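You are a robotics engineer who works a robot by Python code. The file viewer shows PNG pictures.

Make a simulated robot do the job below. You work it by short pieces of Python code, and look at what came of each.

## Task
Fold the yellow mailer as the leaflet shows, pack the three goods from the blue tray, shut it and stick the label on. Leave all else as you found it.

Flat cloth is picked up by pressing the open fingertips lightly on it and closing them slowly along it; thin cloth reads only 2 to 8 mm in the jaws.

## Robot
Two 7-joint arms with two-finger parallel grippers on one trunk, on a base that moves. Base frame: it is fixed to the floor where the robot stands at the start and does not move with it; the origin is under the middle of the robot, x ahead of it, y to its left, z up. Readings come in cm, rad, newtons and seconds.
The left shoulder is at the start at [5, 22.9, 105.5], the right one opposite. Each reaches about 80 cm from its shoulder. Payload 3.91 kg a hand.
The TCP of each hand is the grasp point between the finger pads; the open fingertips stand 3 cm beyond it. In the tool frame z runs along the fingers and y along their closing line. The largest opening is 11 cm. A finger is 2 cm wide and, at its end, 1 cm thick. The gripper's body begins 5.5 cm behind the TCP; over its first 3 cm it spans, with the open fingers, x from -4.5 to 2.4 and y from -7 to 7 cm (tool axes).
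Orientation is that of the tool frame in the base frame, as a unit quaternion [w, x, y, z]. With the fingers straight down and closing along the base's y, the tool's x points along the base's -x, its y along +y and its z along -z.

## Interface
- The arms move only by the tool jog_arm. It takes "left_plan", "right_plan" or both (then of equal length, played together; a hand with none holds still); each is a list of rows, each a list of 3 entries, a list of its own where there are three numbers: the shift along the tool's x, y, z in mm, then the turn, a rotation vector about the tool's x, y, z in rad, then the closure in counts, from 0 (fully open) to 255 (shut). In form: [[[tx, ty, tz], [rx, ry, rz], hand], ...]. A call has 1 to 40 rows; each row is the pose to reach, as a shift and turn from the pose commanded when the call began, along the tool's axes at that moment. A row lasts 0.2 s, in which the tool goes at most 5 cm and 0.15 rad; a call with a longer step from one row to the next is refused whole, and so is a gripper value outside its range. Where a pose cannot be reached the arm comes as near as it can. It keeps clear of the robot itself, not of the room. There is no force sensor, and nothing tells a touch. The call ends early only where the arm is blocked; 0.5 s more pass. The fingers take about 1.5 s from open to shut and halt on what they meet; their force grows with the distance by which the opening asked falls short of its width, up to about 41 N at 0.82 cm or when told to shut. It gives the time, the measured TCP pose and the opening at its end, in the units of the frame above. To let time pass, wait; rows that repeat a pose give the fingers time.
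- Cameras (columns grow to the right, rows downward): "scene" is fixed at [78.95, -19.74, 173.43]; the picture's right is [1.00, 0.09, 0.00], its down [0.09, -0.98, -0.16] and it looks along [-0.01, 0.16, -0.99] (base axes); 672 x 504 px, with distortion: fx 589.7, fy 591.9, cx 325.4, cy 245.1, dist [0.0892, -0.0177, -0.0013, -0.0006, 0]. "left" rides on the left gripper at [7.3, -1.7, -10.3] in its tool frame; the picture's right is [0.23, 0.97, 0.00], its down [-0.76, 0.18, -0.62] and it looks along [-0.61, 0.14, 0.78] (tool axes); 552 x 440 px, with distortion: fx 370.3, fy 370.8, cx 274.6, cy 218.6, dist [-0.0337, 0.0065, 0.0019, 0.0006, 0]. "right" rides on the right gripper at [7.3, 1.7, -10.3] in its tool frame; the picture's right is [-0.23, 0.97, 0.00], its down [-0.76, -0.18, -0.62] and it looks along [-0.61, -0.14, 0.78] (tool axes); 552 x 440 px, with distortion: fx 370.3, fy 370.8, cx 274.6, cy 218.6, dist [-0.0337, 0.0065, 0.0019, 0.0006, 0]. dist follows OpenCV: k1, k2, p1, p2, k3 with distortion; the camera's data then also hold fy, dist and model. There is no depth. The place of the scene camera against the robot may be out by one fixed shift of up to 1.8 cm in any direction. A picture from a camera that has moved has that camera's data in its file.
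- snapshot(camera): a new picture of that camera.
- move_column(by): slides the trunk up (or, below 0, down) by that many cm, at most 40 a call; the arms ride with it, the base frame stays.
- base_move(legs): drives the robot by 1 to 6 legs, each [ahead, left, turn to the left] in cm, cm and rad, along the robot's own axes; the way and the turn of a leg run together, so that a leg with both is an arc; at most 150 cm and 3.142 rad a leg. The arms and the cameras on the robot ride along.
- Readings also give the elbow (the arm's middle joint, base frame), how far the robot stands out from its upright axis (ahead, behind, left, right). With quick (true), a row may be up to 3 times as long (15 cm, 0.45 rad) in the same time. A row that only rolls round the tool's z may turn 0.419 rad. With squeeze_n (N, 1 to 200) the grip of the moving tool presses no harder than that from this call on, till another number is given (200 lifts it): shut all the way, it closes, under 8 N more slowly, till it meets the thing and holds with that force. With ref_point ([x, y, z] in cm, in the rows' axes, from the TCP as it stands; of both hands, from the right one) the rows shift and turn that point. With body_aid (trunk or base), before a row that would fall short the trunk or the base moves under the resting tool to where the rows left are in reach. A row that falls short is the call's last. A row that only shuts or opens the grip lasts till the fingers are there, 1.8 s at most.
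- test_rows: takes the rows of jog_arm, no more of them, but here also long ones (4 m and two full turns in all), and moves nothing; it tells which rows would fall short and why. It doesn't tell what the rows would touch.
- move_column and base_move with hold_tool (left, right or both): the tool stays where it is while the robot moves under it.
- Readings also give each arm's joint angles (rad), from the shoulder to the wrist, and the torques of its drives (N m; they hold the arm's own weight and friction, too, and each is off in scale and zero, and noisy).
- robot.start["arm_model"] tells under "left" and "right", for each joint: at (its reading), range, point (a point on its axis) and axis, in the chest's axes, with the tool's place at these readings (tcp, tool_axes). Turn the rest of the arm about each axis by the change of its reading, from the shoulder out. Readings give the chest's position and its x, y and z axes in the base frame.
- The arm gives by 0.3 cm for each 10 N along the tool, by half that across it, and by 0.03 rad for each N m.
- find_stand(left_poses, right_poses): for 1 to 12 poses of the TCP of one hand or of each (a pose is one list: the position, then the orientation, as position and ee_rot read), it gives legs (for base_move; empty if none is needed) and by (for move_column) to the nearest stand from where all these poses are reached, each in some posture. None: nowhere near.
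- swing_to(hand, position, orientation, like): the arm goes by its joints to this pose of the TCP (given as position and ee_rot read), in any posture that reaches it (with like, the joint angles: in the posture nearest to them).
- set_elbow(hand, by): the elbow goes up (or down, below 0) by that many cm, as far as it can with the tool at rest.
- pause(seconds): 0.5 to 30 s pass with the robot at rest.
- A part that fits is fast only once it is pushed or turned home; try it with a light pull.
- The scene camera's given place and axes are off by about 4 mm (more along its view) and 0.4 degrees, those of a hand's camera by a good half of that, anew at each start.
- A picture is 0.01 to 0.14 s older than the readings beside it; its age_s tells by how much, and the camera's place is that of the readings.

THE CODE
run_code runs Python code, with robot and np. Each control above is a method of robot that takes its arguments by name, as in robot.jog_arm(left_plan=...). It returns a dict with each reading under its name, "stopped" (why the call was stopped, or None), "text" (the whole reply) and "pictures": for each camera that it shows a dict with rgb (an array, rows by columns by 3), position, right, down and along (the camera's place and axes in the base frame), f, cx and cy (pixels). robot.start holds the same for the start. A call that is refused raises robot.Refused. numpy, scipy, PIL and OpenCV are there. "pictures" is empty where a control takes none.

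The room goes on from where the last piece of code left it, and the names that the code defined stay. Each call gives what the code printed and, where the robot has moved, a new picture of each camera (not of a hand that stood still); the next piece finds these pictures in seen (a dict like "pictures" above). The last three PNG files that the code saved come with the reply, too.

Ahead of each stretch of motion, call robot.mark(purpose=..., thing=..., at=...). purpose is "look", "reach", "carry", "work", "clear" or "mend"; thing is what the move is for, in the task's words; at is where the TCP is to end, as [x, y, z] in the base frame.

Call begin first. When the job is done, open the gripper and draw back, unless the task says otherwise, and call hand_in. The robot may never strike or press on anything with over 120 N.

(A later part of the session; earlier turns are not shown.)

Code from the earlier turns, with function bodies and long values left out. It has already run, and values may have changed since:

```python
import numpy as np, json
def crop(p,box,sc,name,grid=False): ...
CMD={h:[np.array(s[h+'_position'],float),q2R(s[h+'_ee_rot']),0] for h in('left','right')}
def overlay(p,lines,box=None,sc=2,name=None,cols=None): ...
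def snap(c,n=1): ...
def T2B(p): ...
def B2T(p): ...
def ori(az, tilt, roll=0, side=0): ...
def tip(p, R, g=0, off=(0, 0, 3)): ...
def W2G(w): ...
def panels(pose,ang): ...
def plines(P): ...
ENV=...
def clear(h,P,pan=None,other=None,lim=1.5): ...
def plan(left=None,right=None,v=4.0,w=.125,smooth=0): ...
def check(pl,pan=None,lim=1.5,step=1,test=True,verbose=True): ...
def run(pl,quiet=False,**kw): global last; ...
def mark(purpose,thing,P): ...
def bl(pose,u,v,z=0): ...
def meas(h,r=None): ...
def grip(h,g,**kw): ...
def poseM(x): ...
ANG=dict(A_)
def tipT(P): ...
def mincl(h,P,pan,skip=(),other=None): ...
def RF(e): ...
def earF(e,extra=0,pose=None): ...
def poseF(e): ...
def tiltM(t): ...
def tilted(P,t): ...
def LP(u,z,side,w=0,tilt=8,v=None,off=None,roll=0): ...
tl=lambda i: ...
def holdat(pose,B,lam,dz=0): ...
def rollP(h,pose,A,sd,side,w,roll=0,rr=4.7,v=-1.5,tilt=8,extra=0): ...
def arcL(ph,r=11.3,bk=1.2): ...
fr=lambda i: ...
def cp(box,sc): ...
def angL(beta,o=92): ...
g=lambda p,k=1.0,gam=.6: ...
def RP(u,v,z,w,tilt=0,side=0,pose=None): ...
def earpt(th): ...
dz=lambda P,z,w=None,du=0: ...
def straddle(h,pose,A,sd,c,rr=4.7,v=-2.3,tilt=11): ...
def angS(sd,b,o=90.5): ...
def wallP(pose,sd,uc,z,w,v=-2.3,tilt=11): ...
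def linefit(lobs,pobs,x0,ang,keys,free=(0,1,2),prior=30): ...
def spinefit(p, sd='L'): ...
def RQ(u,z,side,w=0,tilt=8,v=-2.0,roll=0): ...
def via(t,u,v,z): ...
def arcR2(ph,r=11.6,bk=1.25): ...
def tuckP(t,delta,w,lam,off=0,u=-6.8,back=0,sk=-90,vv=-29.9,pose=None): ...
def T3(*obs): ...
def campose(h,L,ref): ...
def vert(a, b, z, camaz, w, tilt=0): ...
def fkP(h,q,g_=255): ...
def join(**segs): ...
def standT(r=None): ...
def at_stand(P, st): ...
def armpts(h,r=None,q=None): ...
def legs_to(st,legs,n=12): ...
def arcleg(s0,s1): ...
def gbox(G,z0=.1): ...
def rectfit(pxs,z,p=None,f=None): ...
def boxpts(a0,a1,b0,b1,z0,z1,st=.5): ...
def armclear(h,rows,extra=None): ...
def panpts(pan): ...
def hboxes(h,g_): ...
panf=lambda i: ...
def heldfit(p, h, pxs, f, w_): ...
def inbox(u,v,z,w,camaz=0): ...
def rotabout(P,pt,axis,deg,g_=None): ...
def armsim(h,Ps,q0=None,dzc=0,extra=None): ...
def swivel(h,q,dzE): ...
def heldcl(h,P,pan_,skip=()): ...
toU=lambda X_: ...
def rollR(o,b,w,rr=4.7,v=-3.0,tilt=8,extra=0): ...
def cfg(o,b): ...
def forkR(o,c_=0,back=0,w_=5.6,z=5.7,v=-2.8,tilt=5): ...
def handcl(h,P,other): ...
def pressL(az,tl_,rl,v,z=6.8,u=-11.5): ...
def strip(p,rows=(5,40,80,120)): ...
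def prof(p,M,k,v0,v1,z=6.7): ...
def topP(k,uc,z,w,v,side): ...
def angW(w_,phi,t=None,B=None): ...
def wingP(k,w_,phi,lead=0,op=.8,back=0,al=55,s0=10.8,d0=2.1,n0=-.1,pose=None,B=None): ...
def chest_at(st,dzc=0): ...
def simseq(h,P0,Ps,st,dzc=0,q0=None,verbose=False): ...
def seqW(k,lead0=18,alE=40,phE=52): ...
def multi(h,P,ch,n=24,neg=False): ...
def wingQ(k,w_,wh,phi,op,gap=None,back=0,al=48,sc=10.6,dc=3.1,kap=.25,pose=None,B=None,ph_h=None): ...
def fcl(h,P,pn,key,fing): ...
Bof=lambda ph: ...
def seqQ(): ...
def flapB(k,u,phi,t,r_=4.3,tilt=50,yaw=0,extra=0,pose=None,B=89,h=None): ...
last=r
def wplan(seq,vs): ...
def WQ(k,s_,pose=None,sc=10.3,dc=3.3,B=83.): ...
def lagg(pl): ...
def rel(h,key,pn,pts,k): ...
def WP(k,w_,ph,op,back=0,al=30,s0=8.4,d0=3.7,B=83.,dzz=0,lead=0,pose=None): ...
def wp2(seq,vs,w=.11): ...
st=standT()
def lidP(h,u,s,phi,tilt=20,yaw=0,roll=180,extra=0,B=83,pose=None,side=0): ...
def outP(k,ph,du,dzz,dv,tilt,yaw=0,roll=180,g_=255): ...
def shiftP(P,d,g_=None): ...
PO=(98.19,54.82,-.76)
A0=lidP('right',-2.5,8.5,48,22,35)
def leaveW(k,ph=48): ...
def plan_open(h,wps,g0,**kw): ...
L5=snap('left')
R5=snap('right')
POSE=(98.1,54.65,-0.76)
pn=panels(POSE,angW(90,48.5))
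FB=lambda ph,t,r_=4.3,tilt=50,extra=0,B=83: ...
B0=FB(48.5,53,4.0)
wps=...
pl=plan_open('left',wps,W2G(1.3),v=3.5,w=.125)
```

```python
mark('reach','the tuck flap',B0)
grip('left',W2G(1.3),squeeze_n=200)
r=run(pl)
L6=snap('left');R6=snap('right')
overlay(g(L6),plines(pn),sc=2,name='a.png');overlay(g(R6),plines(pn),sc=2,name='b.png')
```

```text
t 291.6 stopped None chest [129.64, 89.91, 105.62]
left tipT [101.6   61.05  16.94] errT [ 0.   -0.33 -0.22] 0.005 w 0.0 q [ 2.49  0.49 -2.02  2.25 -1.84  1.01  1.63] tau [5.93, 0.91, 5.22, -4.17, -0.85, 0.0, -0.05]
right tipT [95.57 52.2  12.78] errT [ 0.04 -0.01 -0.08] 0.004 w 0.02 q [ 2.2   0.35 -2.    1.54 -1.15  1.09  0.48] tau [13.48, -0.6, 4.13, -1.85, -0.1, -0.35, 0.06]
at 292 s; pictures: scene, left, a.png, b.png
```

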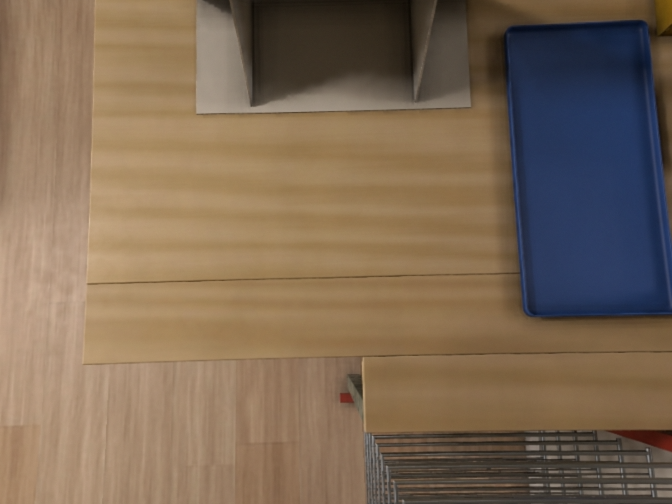

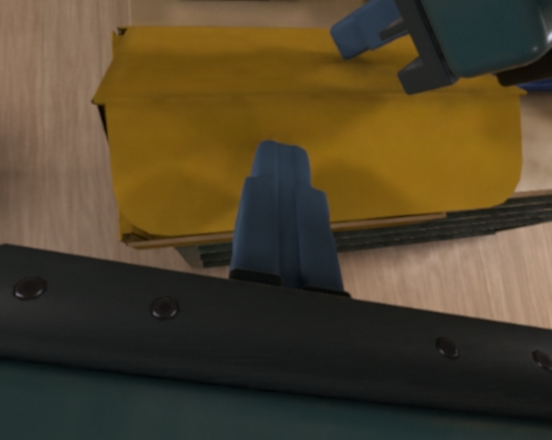

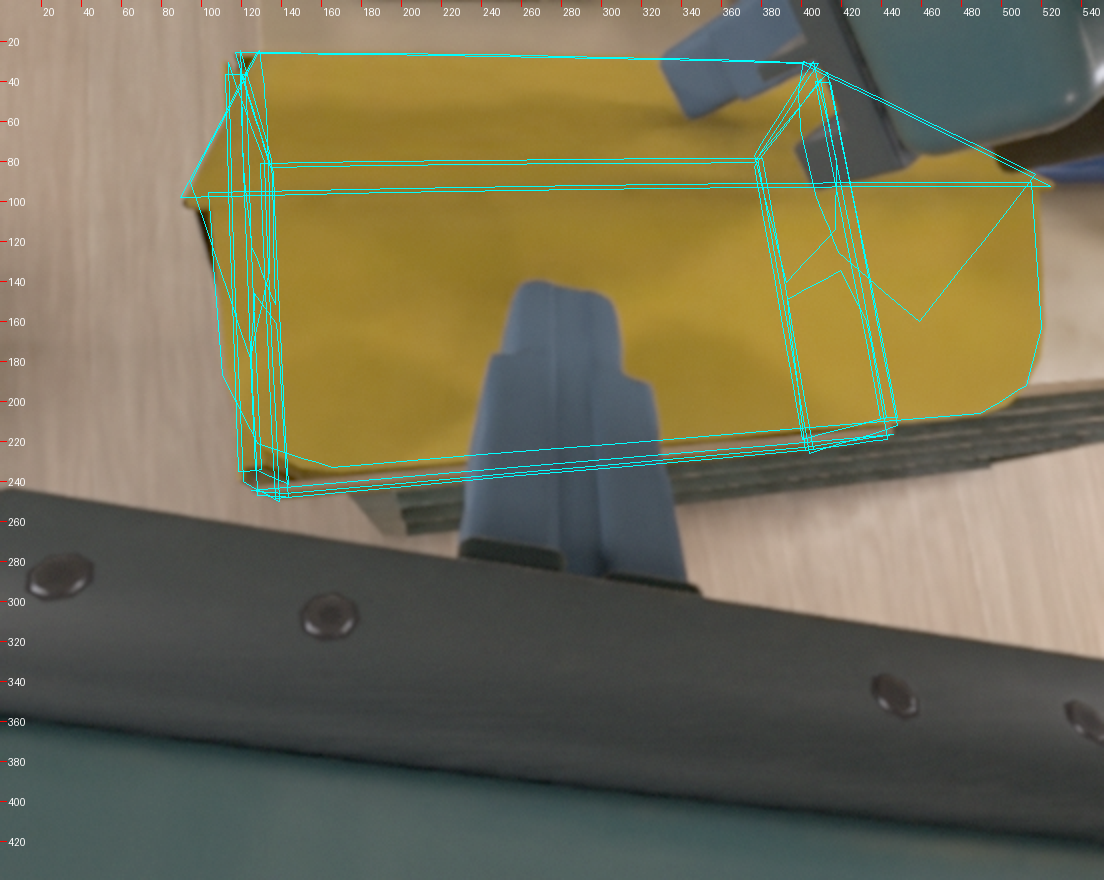

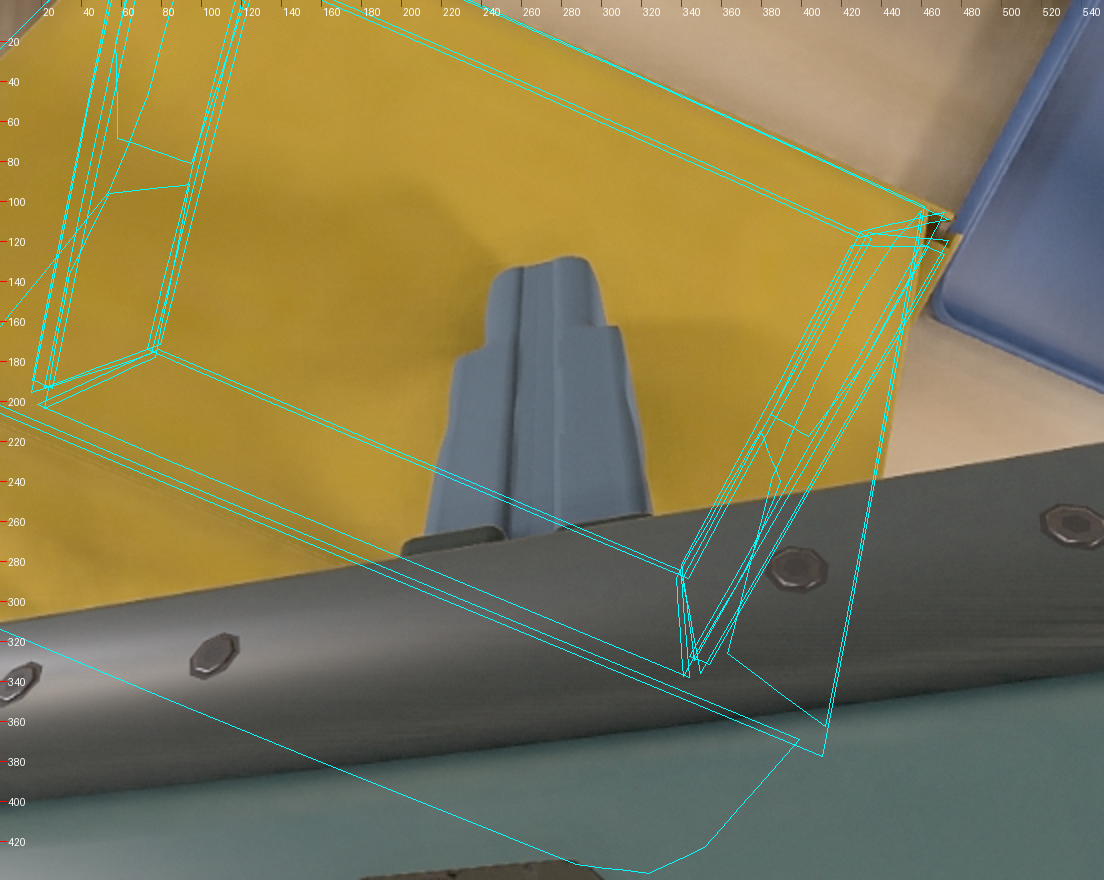

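```python
POSE=(98.05,54.68,-0.76)
AL=lambda ph,s=8.5,extra=0,B=83:lidP('right',-2.5,s,ph,22,35,extra=extra,B=B)
seq=[(49,53,4.0),(50.5,61,4.0),(52.3,69,4.05),(54.2,77,4.1),(56,85,4.15),(57.8,92,4.2),(59.5,98,4.25),(61,102,4.3)]
pl={'left':[FB(ph,t,r_) for ph,t,r_ in seq],'right':[AL(ph+.5) for ph,t,r_ in seq]}
for (ph,t,r_),a,b in zip(seq,pl['left'],pl['right']):
    p_=panels(POSE,angW(90,ph,t));print(tipT(a),tipT(b),handcl('left',a,b),mincl('left',a,p_,skip=('tuck',)),mincl('right',b,p_,skip=('lid',)))
check(pl,None,lim=1)
```

```text
[101.1  61.5  15.8] [95.5 52.3 12.7] (3.9, 'f+') (3.2, 'f-/lid') (2.2, 'f-b/tuck')
[101.1  61.6  14.7] [95.5 52.4 12.5] (4.1, 'f+b') (3.0, 'f-/lid') (2.3, 'f-b/tuck')
[101.1  61.7  13.6] [95.5 52.6 12.4] (4.4, 'f+b') (2.9, 'f-/lid') (2.5, 'f-b/tuck')
[101.1  61.6  12.5] [95.5 52.8 12.2] (4.9, 'f+b') (2.8, 'f-/lid') (2.6, 'f-b/tuck')
[101.1  61.4  11.5] [95.5 53.  11.9] (4.8, 'body') (2.9, 'f-/lid') (2.7, 'f-b/tuck')
[101.1  61.3  10.7] [95.5 53.2 11.7] (4.6, 'body') (2.9, 'f-/lid') (2.8, 'f-b/tuck')
[101.1  61.2  10. ] [95.5 53.4 11.5] (4.5, 'body') (2.9, 'f+/F') (2.8, 'f-b/tuck')
[101.1  61.    9.5] [95.5 53.5 11.3] (4.3, 'body') (2.4, 'f+/F') (2.9, 'f-b/tuck')
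left rows 8 min joint margin 0.2 end q [ 2.34  0.41 -2.11  2.31 -2.15  1.03  1.88]
right rows 8 min joint margin 0.55 end q [ 2.2   0.36 -2.02  1.62 -1.18  1.05  0.53]
every row is in reach
at 292 s; pictures: scene
```

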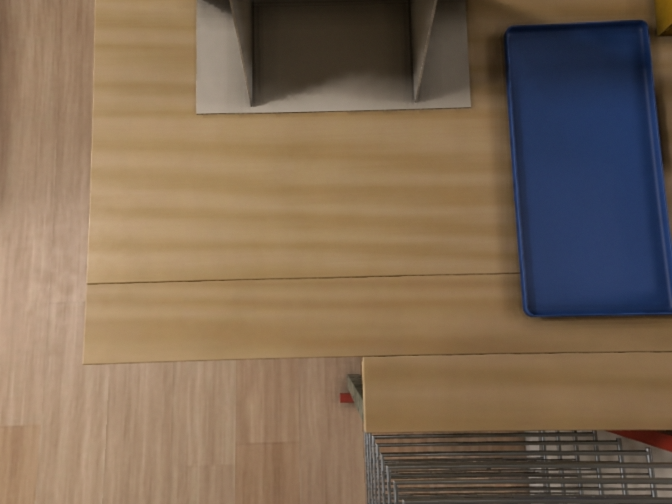

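```python
mark('work','the tuck flap',pl['left'][-1])
r=run(pl)
L7=snap('left');R7=snap('right')
pn=panels(POSE,angW(90,61.5,102))
sel=lambda pn,ks:plines({k:pn[k] for k in ks})
overlay(g(L7),sel(pn,['F','lid','tuck','sL','sR']),sc=2,name='a.png');overlay(g(R7),sel(pn,['F','lid','tuck','sL','sR']),sc=2,name='b.png')
```

```text
t 293.7 stopped None chest [129.63, 89.92, 105.54]
left tipT [101.1   60.96   9.19] errT [-0.03 -0.08 -0.29] 0.004 w 0.0 q [ 2.32  0.41 -2.1   2.31 -2.15  1.04  1.87] tau [6.82, 0.81, 5.18, -3.15, -0.38, 0.2, -0.11]
right tipT [95.56 53.39 11.22] errT [ 0.04 -0.1  -0.08] 0.004 w 0.02 q [ 2.2   0.36 -2.02  1.61 -1.18  1.04  0.54] tau [13.93, -0.23, 5.0, -2.37, -0.26, -0.41, 0.09]
at 294 s; pictures: scene, right, left, a.png, b.png
```

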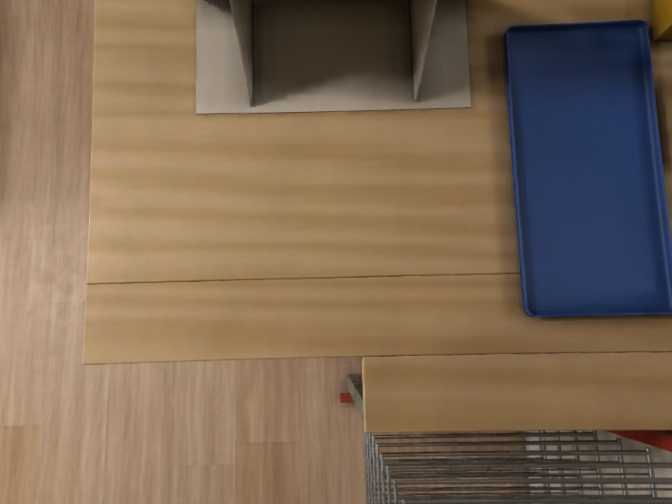

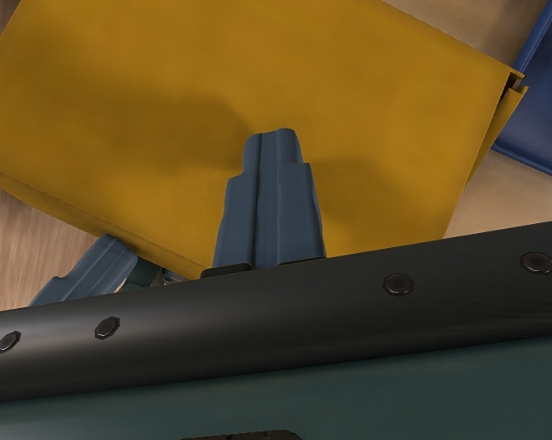

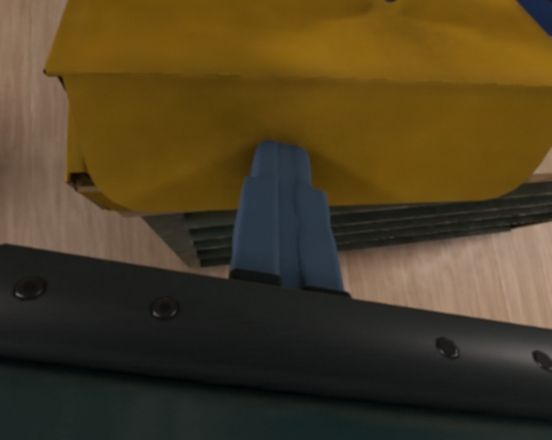

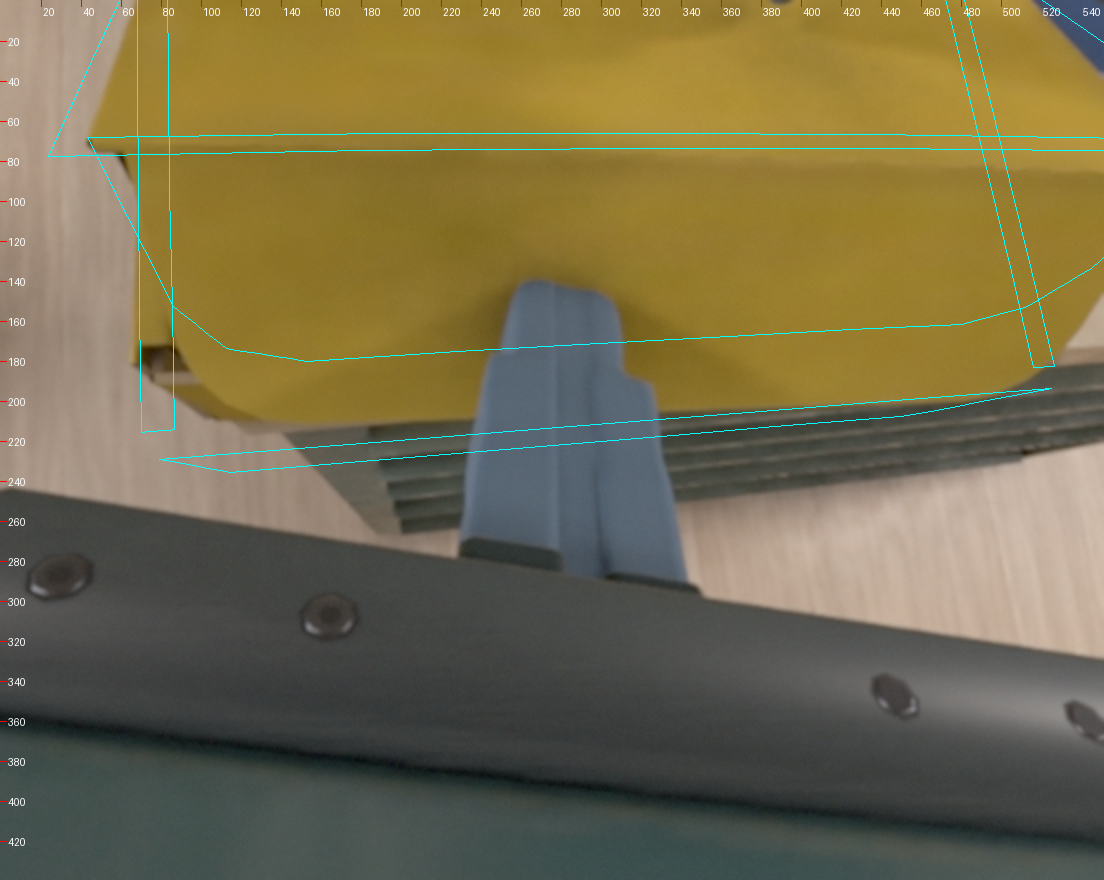

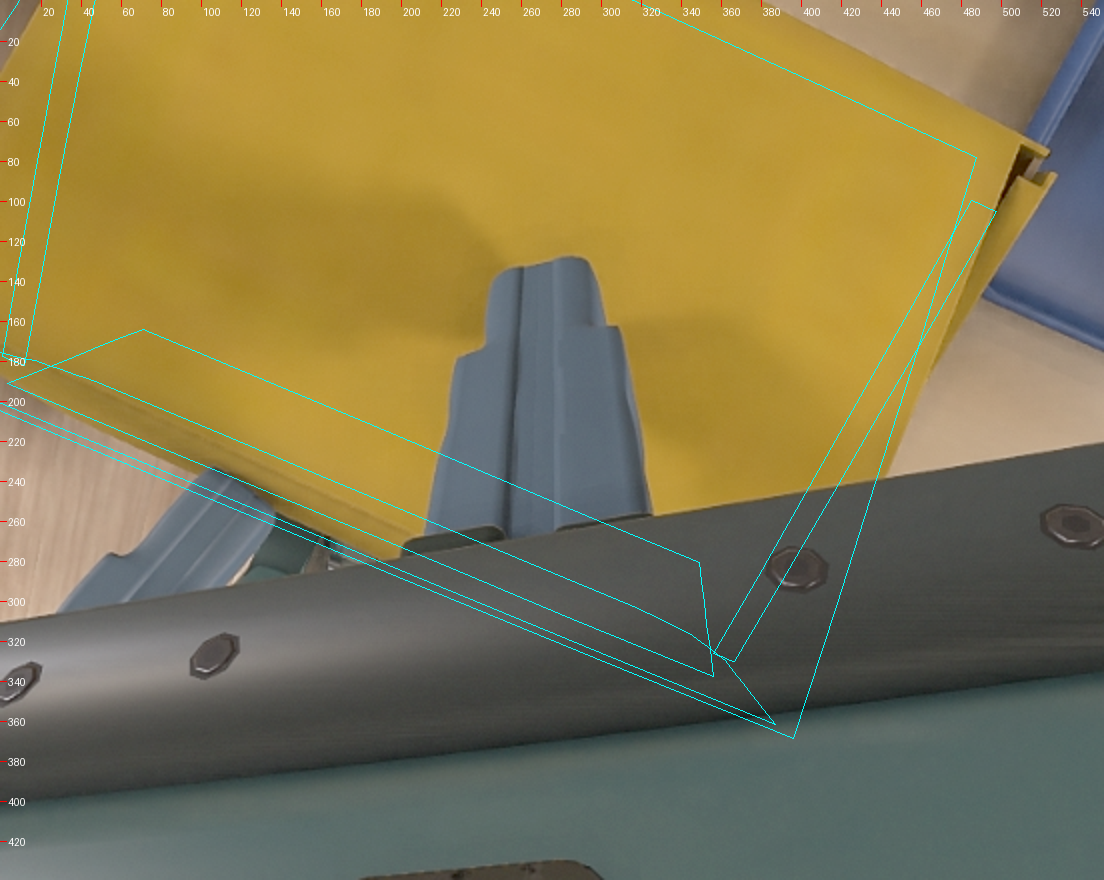

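```python
L7=snap('left',4);R7=snap('right',4)
crop(g(L7,1.3),(30,50,200,230),6,'a.png',10);crop(g(L7,1.3),(400,60,552,230),6,'b.png',10);crop(g(R7,1.2),(420,40,552,250),5,'c.png',10)
```

```text
at 294 s; pictures: a.png, b.png, c.png
```

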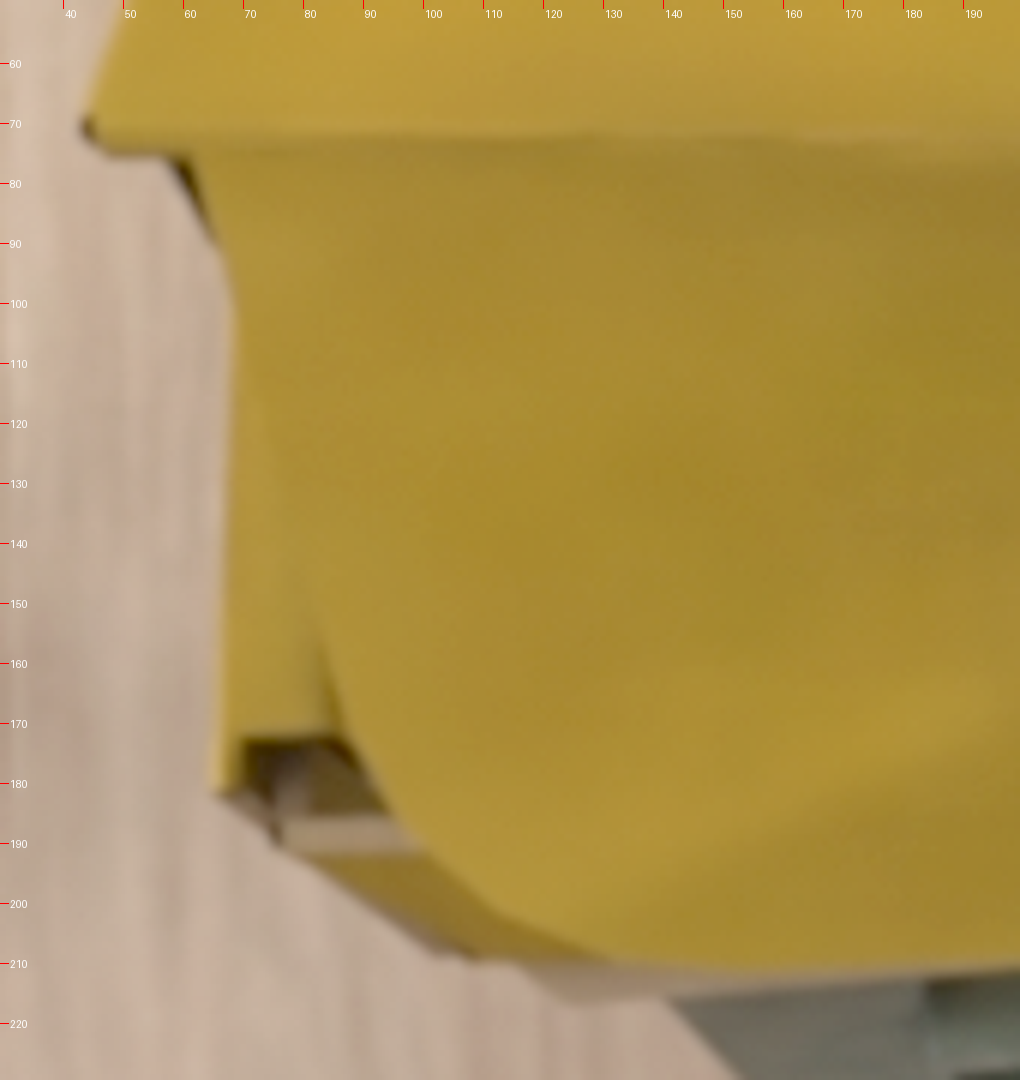

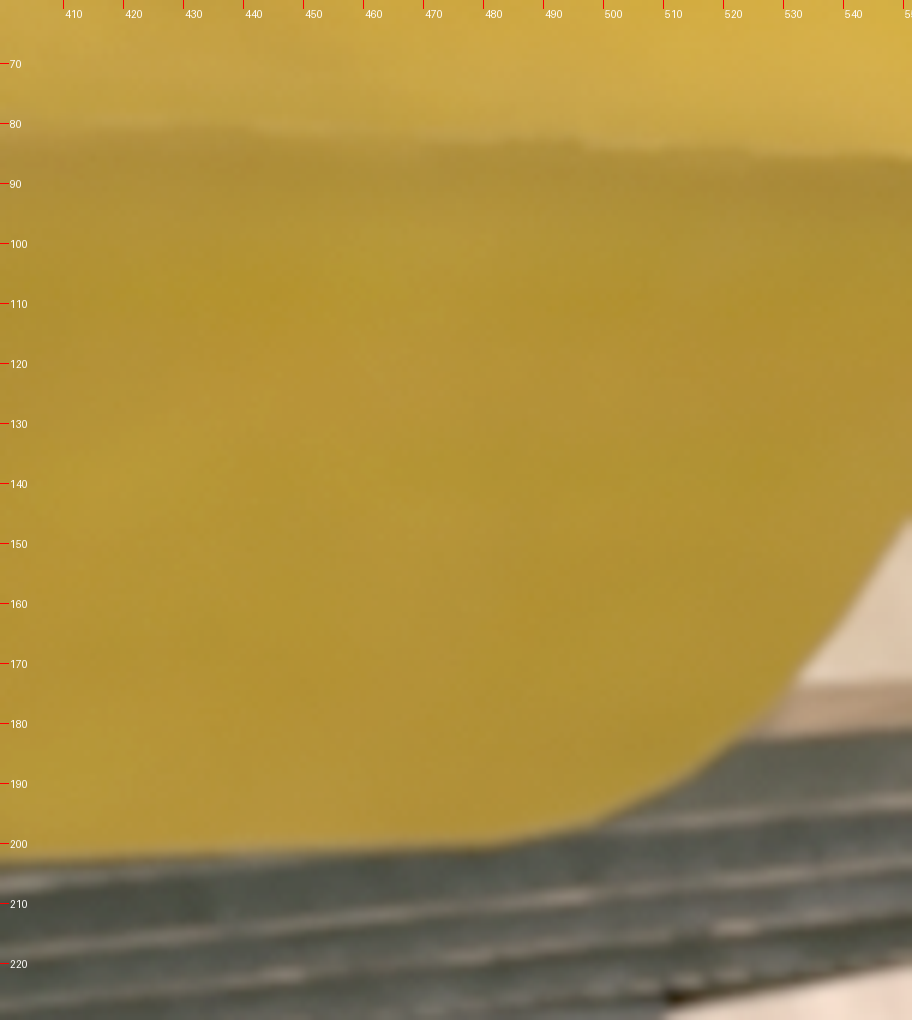

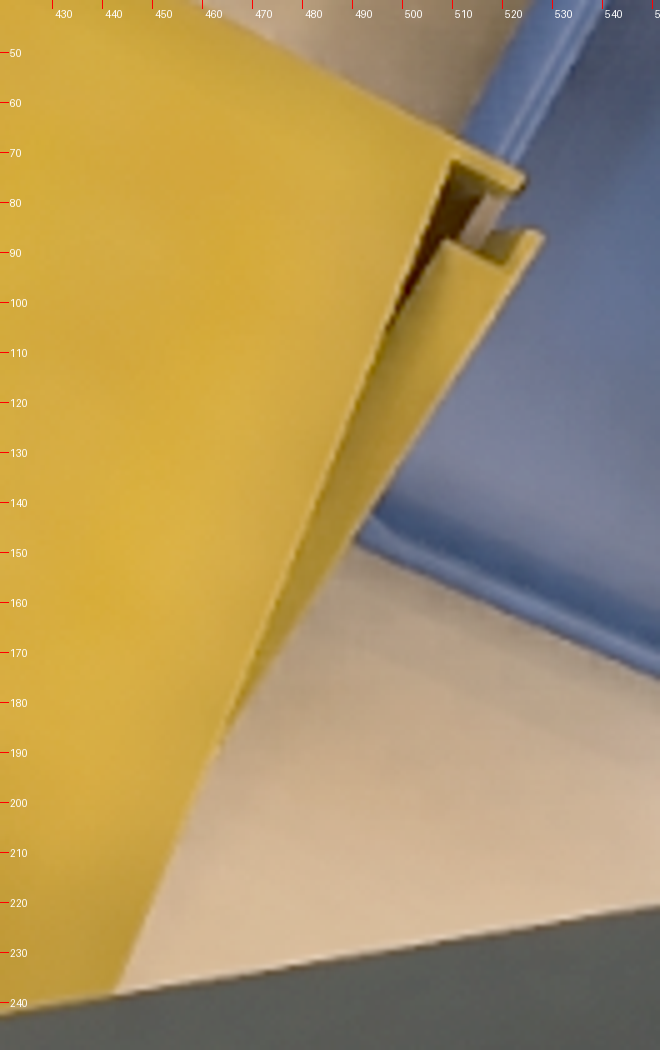

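```python
lobs=[(L7,'lid',(-10,-28.5,-.2),(10,-28.5,-.2),[(60,72),(180,73),(410,80.5),(550,85.5)]),
      (L7,'tuck',(-8,-34.55,-.2),(8,-34.55,-.2),[(155,211),(195,210.5),(405,202.5),(480,200)]),
      (L7,'lid',(10.95,-14,-.2),(10.95,-28,-.2),[(44,68),(51,50),(67,3)]),
      (L7,'oL',(18.55,-7,-.2),(18.55,7,-.2),[(68,105),(66,170)]),
      (R7,'lid',(-10.95,-14,-.2),(-10.95,-28,-.2),[(509,72),(496.5,105),(466,180),(442.5,238)]),
      (R7,'oR',(-18.55,-7,-.2),(-18.55,7,-.2),[(528,88),(492,144),(467,180)]),
      (R7,'B',(-10,-13.95,-.2),(10,-13.95,-.2),[(523,74),(457,40.5),(383,1)])]
pobs=[(L7,'lid',(10.95,-28.5,-.2),(43.5,70.5)),(L7,'oL',(18.55,7.55,-.2),(65,181.5)),(L7,'F',(11.55,14,-.2),(76,191)),(L7,'F',(11.55,7.4,-.2),(108,210)),(R7,'oR',(-18.55,-7.55,-.2),(528.5,87)),(R7,'B',(-11.55,-13.95,-.1),(524.5,76))]
a0=angW(90,66,85)
x,a=linefit(lobs,pobs,POSE,a0,['lid','tuck','B','F'])
x6,a6=linefit(lobs,pobs,POSE,a0,['lid','tuck','B','F'],free=(0,1,2,3,4,5))
for x_,a_ in((x,a),(x6,a6)):
    p_=panels(poseM(x_),a_);Mi=np.linalg.inv(p_['base'][0])
    print('phi',a_['B']+a_['lid']-90,'tip',(Mi@p_['tuck'][0]@[0,-34.55,0,1]).round(2),'Ftop',(Mi@p_['F'][0]@[0,14,0,1]).round(2),'corners z',[B2T((p_['base'][0]@[u,v,0,1])[:3]).round(1) for u,v in((12,7.4),(-12,7.4),(-12,-7.4),(12,-7.4))])
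p_=panels(poseM(x6),a6)
overlay(g(L7),sel(p_,['F','lid','tuck','sL','sR']),sc=2,name='a.png');overlay(g(R7),sel(p_,['F','lid','tuck','sL','sR']),sc=2,name='b.png')
```

```text
[97.72 53.3  -3.21  0.    0.    0.  ] {'lid': 73.3, 'tuck': 74.9, 'B': 84.8, 'F': 85.1} res [ 1.  -0.2 -0.5 -1.6 -0.1  0.8 -0.3 -0.5 -0.   0.6  0.7 -1.6 -1.3 -1.
 -0.3  0.1  0.7  2.2  2.1  0.8 -0.2  0.9  0.4 -0.3 -0.1  2.3 -0.6  2.
 -0.   6.1 -0.9 -3.6  0.5 -3.4 -0.3  0.  -0.3  0.1  0. ]
[97.71 53.44 -2.99  0.26  0.88 -0.11] {'lid': 74.0, 'tuck': 75.5, 'B': 85.0, 'F': 84.8} res [ 0.6 -0.4 -0.2 -1.1 -0.6  0.4  0.1  0.1 -0.   0.7  1.  -0.2  0.3 -1.8
 -1.2 -1.1 -0.7  1.3  0.7 -0.9  0.2  1.1  0.4 -0.4  0.4  0.3 -1.5  0.2
 -0.   5.2  0.5 -2.1  0.2 -2.3 -0.2  0.  -0.3  0.1  0. ]
phi 68.03641557237415 tip [-0.    9.02  6.9   1.  ] Ftop [0.   7.82 6.44 1.  ] corners z [array([110.1,  60. ,   0. ]), array([86.1, 61.4,  0. ]), array([85.3, 46.6,  0. ]), array([109.3,  45.2,   0. ])]
phi 69.00275958658051 tip [-0.    9.    6.58  1.  ] Ftop [-0.    7.85  6.44  1.  ] corners z [array([110.1,  60.2,   0.4]), array([86.1, 61.5,  0.4]), array([85.3, 46.7,  0.1]), array([109.3,  45.4,   0.2])]
at 294 s; pictures: a.png, b.png
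```

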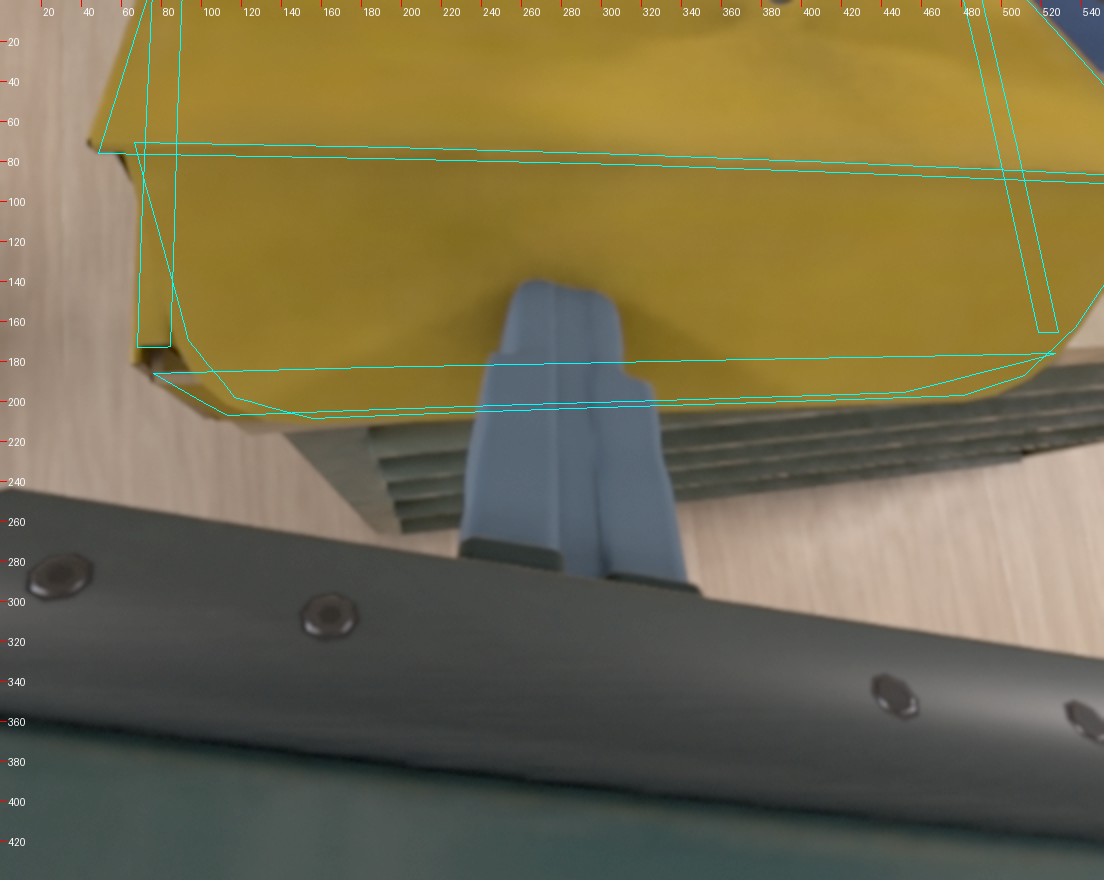

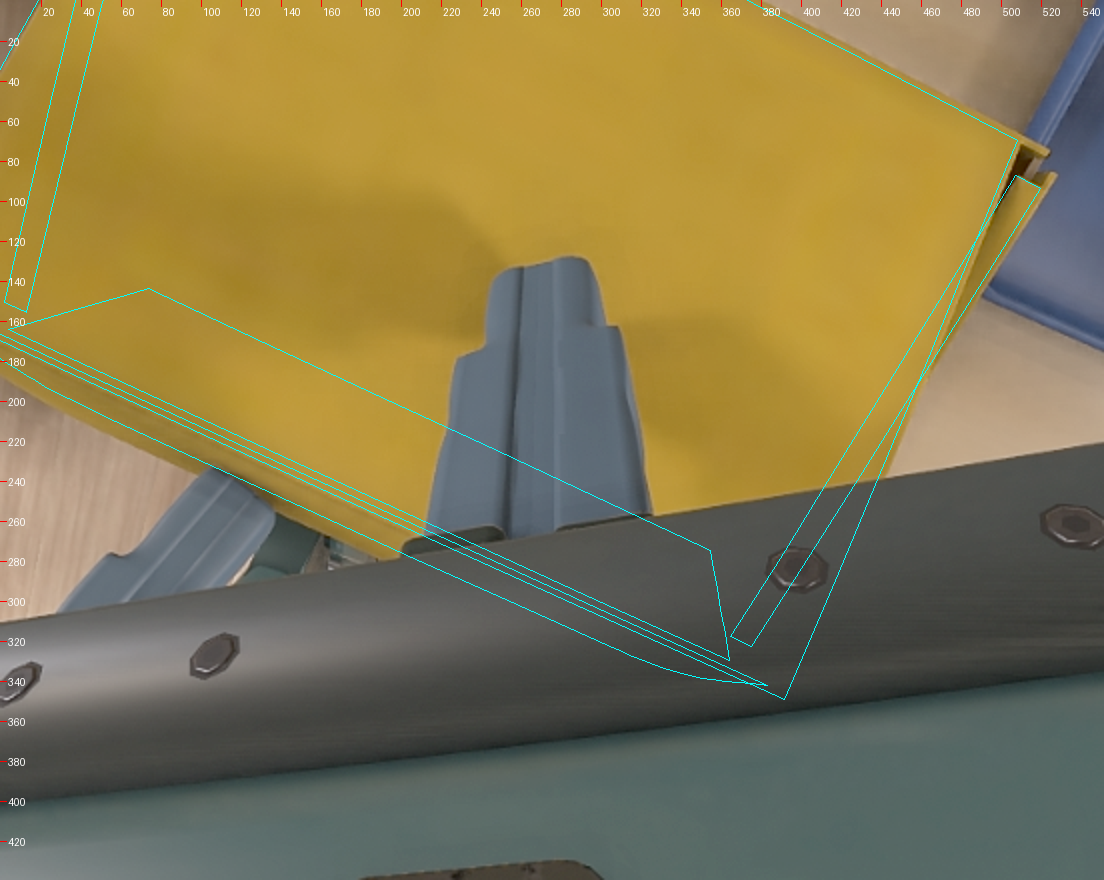

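```python
POSE=(97.72,53.35,-3.1);ANG['B']=85.;ANG['F']=85.
pn=panels(POSE,angW(90,68.5,75.3,85))
def stopP(v,z=5.2,u=1.0,tilt=15,w=7): return tip(bl(POSE,u,v,z),ori(POSE[2]-90,tilt,180),W2G(w))
for v in(-9.4,-9.6,-9.8,-10):print(v,mincl('right',stopP(v),pn),tipT(stopP(v)))
LAB=np.array([T2B((a_,b_,7.3)) for a_ in np.arange(94.6,102.5,.4) for b_ in np.arange(30.2,41.9,.4)])
ENV['label']=LAB
S0=stopP(-9.75)
wps=[shiftP(CMD['right'],[.3,-1.8,.9],W2G(1.2)),(*stopP(-6,10.6,0,17,4.5),3),(*stopP(-9.1,8.6),2.5)]
pl=plan(right=wps,v=3,smooth=1)
for P in pl['right']:print(tipT(P),round(P[2]),mincl('right',P,pn),handcl('right',P,CMD['left']))
print(clear('right',S0,pn,CMD['left'],3),clear('right',S0,panels(POSE,angW(90,60,100,85)),CMD['left'],3))
check(pl,None,lim=1)
print(simseq('right',CMD['right'],[pl['right'][-1],S0],st))
```

```text
-9.4 (0.2, 'f-/lid') [98.2 43.9  5.2]
-9.6 (0.4, 'f-/lid') [98.2 43.7  5.2]
-9.8 (0.6, 'f-/lid') [98.2 43.5  5.2]
-10 (0.6, 'f-/block') [98.2 43.3  5.2]
[95.8 51.8 11.9] 224 (1.9, 'f-/lid') (5.3, 'body')
[96.1 50.7 11.8] 210 (2.3, 'f-/lid') (4.9, 'body')
[96.4 49.9 11.6] 196 (2.4, 'f-/lid') (4.5, 'body')
[96.7 49.1 11.3] 183 (2.5, 'f-/lid') (5.1, 'body')
[97.  48.4 11. ] 169 (2.6, 'f-/lid') (5.8, 'wrist')
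[97.3 47.4 10.5] 156 (2.6, 'f-/lid') (6.9, 'wrist')
[97.7 46.   9.7] 128 (2.4, 'f+/lid') (8.3, 'wrist')
[98.2 44.2  8.6] 93 (1.9, 'f-/block') (9.9, 'wrist')
['f+/block 1.2', 'f-/block 0.8', 'f+b/block 1.9', 'f-b/block 1.5', 'f+/label 1.4', 'f-/label 1.0', 'f+b/label 2.0', 'f-b/label 1.7', 'f+/B 0.6', 'f-/B 0.6', 'f+b/B 1.4', 'f-b/B 1.4', 'f+/lid 0.5', 'f-/lid 0.5', 'f+b/lid 1.5', 'f-b/lid 1.5'] ['f+/block 1.2', 'f-/block 0.8', 'f+b/block 1.9', 'f-b/block 1.5', 'f+/label 1.4', 'f-/label 1.0', 'f+b/label 2.0', 'f-b/label 1.7', 'f+/B 0.6', 'f-/B 0.6', 'f+b/B 1.4', 'f-b/B 1.4', 'f+/lid 0.5', 'f-/lid 0.5', 'f+b/lid 1.4', 'f-b/lid 1.4', 'body/lid 2.9']
right rows 8 min joint margin 0.34 end q [ 2.02 -0.06 -2.12  0.88 -1.06  1.29  0.87]
every row is in reach
('err 0.001 margin 0.33 jump 0.15 q6 1.07 easel 33.8', array([ 1.96275952, -0.06867119, -2.14727334,  0.87764255, -1.08167653,
        1.23567275,  0.87298837]))
at 294 s; pictures: scene
```

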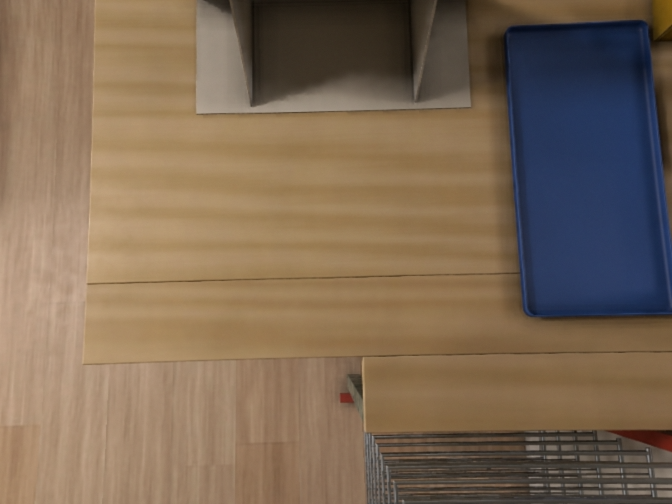

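```python
S0=stopP(-9.55)
mark('mend','the mailer, which slid back: a stop behind its back wall',S0)
r=run(pl)
L8=snap('left');R8=snap('right')
lab=[[T2B(p) for p in((94.6,30.2,7.3),(102.4,30.2,7.3),(102.4,41.8,7.3),(94.6,41.8,7.3),(94.6,30.2,7.3))]]
overlay(g(L8),sel(pn,['F','lid','tuck','sL','sR']),sc=2,name='a.png');overlay(g(R8),sel(pn,['B','lid','sL','sR'])+lab,sc=2,name='b.png')
```

```text
t 295.8 stopped None chest [129.63, 89.92, 105.55]
left tipT [101.13  60.93   9.21] errT [-0.01 -0.11 -0.27] 0.003 w 0.0 q [ 2.32  0.41 -2.1   2.31 -2.15  1.04  1.87] tau [6.67, 0.91, 5.62, -3.27, -0.43, 0.17, -0.06]
right tipT [98.09 44.01  8.5 ] errT [-0.15 -0.21 -0.1 ] 0.004 w 6.96 q [ 2.   -0.05 -2.1   0.87 -1.08  1.3   0.86] tau [17.1, 0.05, 3.01, -3.12, -0.1, -0.1, 0.06]
at 296 s; pictures: scene, right, a.png, b.png
```

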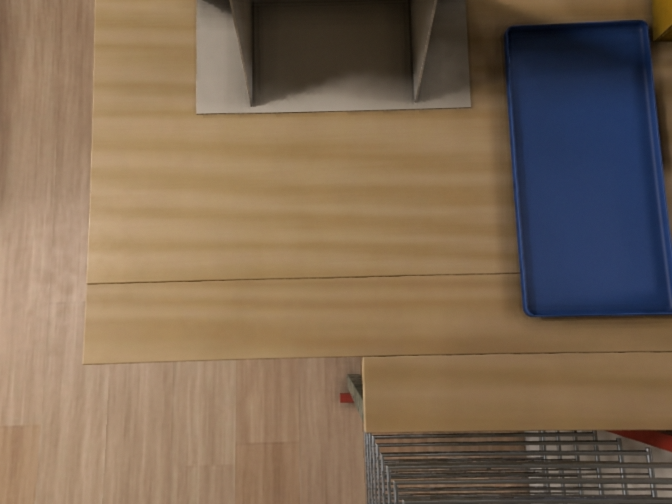

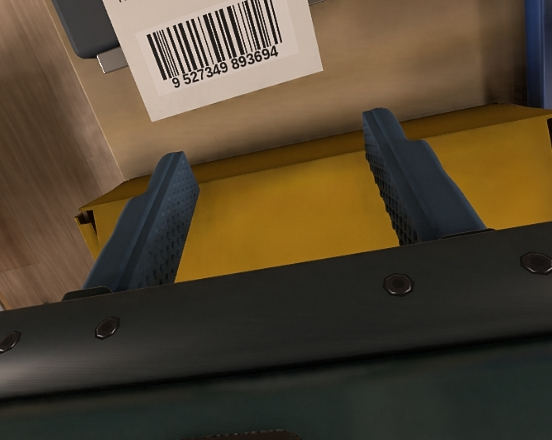

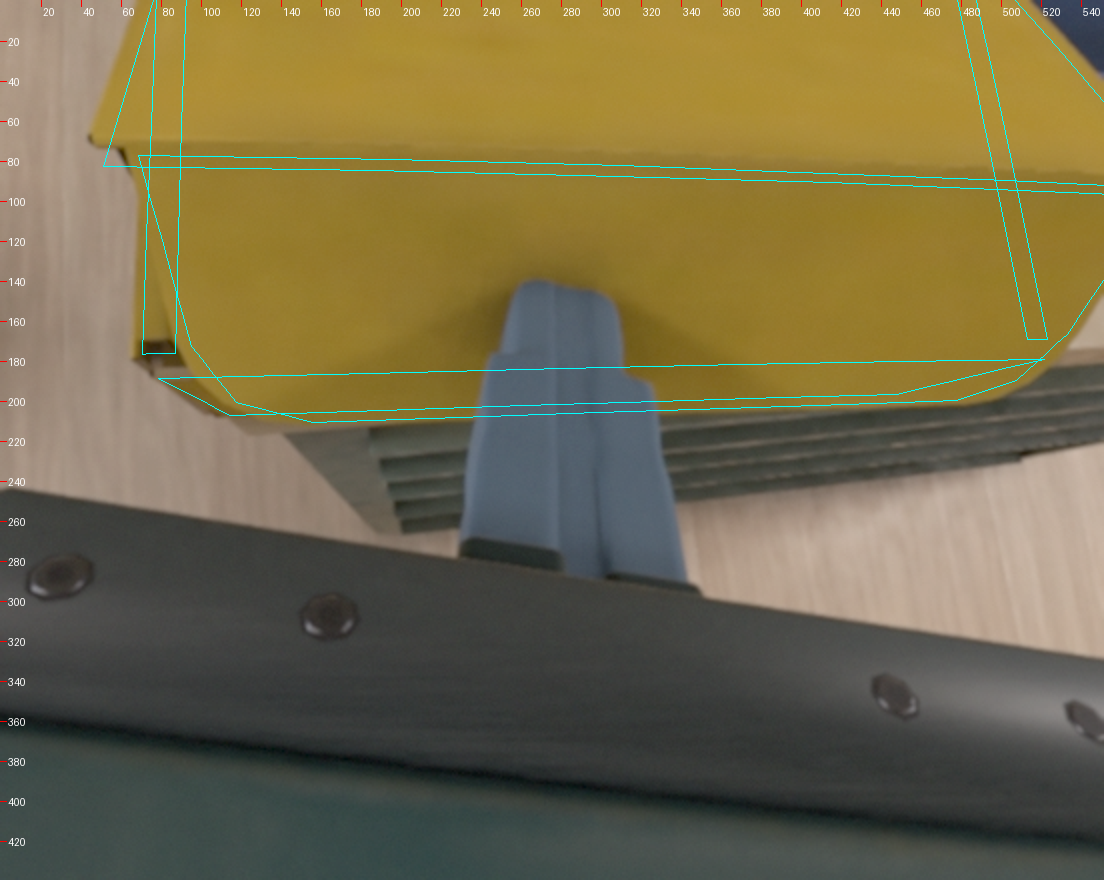

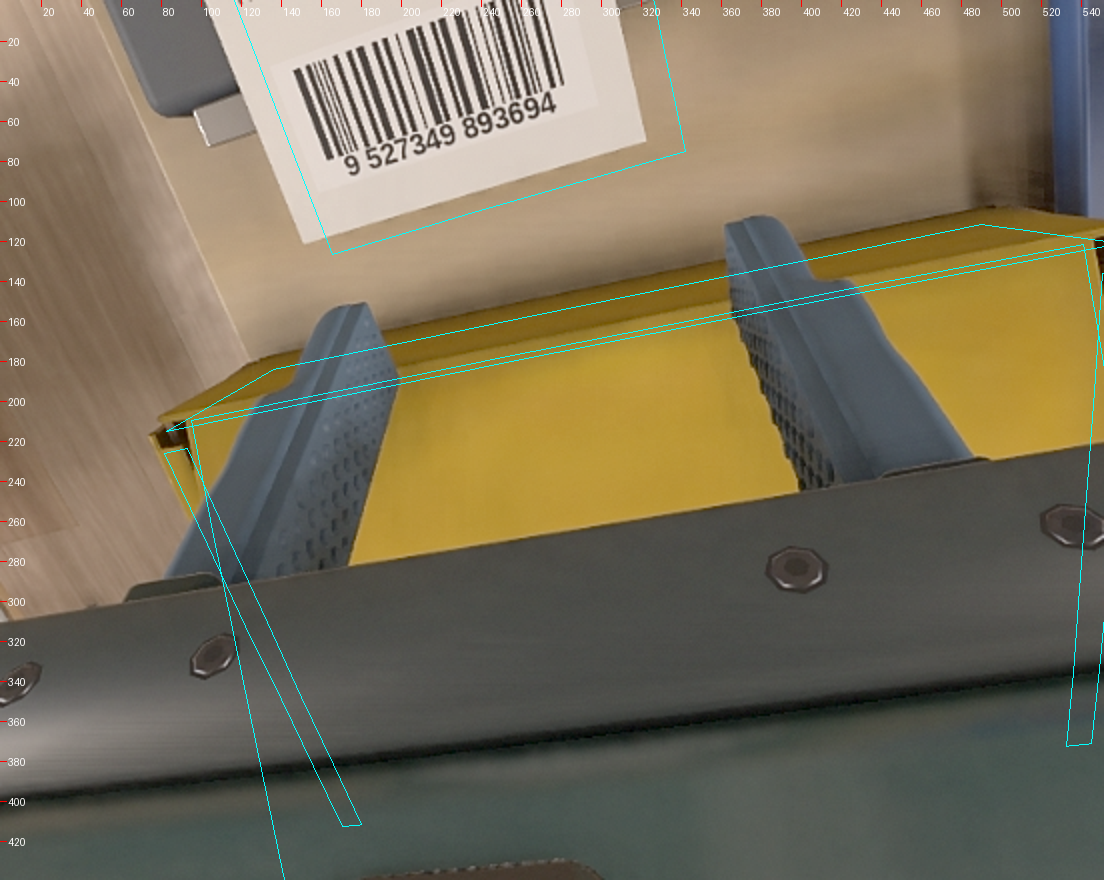

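```python
POSE=(97.75,53.22,-3.1)
FB=lambda ph,t,r_=4.3,tilt=50,extra=0,B=85:flapB(1,3.0,ph,t,r_,tilt,-12.7,extra,B=B,h='left')
print('now',tipT(CMD['left']),tipT(meas('left')),[ (r_,tipT(FB(68,75.3,r_))) for r_ in(3.0,3.3,3.6)])
S0=stopP(-9.55)
plS=plan(right=[(*stopP(-9.6,7.2),1.5),(*S0,1.5)])
print([tipT(P) for P in plS['right']])
seq=[(67,79,3.3),(65.6,84,3.3),(64.3,89,3.35),(63.2,94,3.4),(62.5,99,3.5),(62.2,103,3.6)]
plF={'left':[FB(*s_) for s_ in seq]}
for s_,P in zip(seq,plF['left']):
    p_=panels(POSE,angW(90,s_[0],s_[1],85));print(s_,tipT(P),mincl('left',P,p_,skip=('tuck',)),handcl('left',P,S0),(np.linalg.inv(p_['base'][0])@p_['tuck'][0]@[0,-34.55,0,1]).round(2))
check(plF,None,lim=1)
```

```text
now [101.1  61.    9.5] [101.1  60.9   9.2] [(3.0, array([101.2,  60.6,   9.6])), (3.3, array([101.2,  60.8,   9.4])), (3.6, array([101.2,  61. ,   9.1]))]
[array([98.2, 43.7,  7.5]), array([98.2, 43.6,  6.4]), array([98.2, 43.6,  5.2])]
(67, 79, 3.3) [101.2  60.6   9.5] (2.0, 'f-/lid') (9.2, 'cam') [0.   8.68 6.96 1.  ]
(65.6, 84, 3.3) [101.1  60.3   9.7] (2.0, 'f-/lid') (8.9, 'cam') [-0.    8.21  7.09  1.  ]
(64.3, 89, 3.35) [101.1  60.1   9.9] (2.1, 'f-/lid') (8.6, 'cam') [-0.    7.72  7.21  1.  ]
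(63.2, 94, 3.4) [101.1  59.9  10. ] (2.1, 'f-/lid') (8.4, 'cam') [-0.    7.22  7.3   1.  ]
(62.5, 99, 3.5) [101.1  59.7  10. ] (2.2, 'f-/lid') (8.2, 'cam') [0.   6.71 7.31 1.  ]
(62.2, 103, 3.6) [101.1  59.5   9.8] (2.2, 'f-/lid') (8.0, 'cam') [0.   6.3  7.27 1.  ]
left rows 6 min joint margin 0.21 end q [ 2.32  0.42 -2.11  2.26 -2.13  1.01  1.82]
every row is in reach
at 296 s; pictures: scene
```

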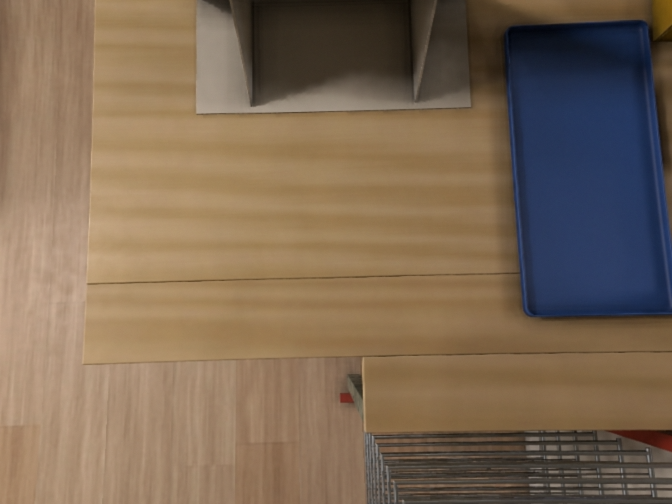

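```python
seq=[(66.5,79,3.3),(65,84,3.3),(63.6,89,3.3),(62.6,94,3.3),(62,99,3.35),(61.8,103,3.4)]
plF={'left':[FB(*s_) for s_ in seq]}
pl={'right':plS['right']+[S0]*len(seq),'left':[tuple(CMD['left'])]*len(plS['right'])+plF['left']}
mark('work','the tuck flap, against the stop',plF['left'][-1])
r=run(pl)
L9=snap('left',3);R9=snap('right',3)
pn=panels(POSE,angW(90,62,102,85))
overlay(g(L9),sel(pn,['F','lid','tuck','sL','sR']),sc=2,name='a.png');overlay(g(R9),sel(pn,['B','lid','sL','sR'])+lab,sc=2,name='b.png')
```

```text
t 297.9 stopped None chest [129.63, 89.93, 105.53]
left tipT [101.12  59.62   9.96] errT [ 0.02  0.13 -0.19] 0.004 w 0.0 q [ 2.34  0.42 -2.12  2.26 -2.12  1.    1.82] tau [6.73, 0.63, 4.3, -4.99, -1.0, 0.37, -0.12]
right tipT [98.12 43.49  5.07] errT [-0.13 -0.13 -0.14] 0.009 w 6.96 q [ 1.95 -0.06 -2.13  0.89 -1.11  1.24  0.89] tau [16.9, -0.97, 3.36, -1.89, 0.26, 0.25, -0.05]
at 298 s; pictures: scene, right, left, a.png, b.png
```

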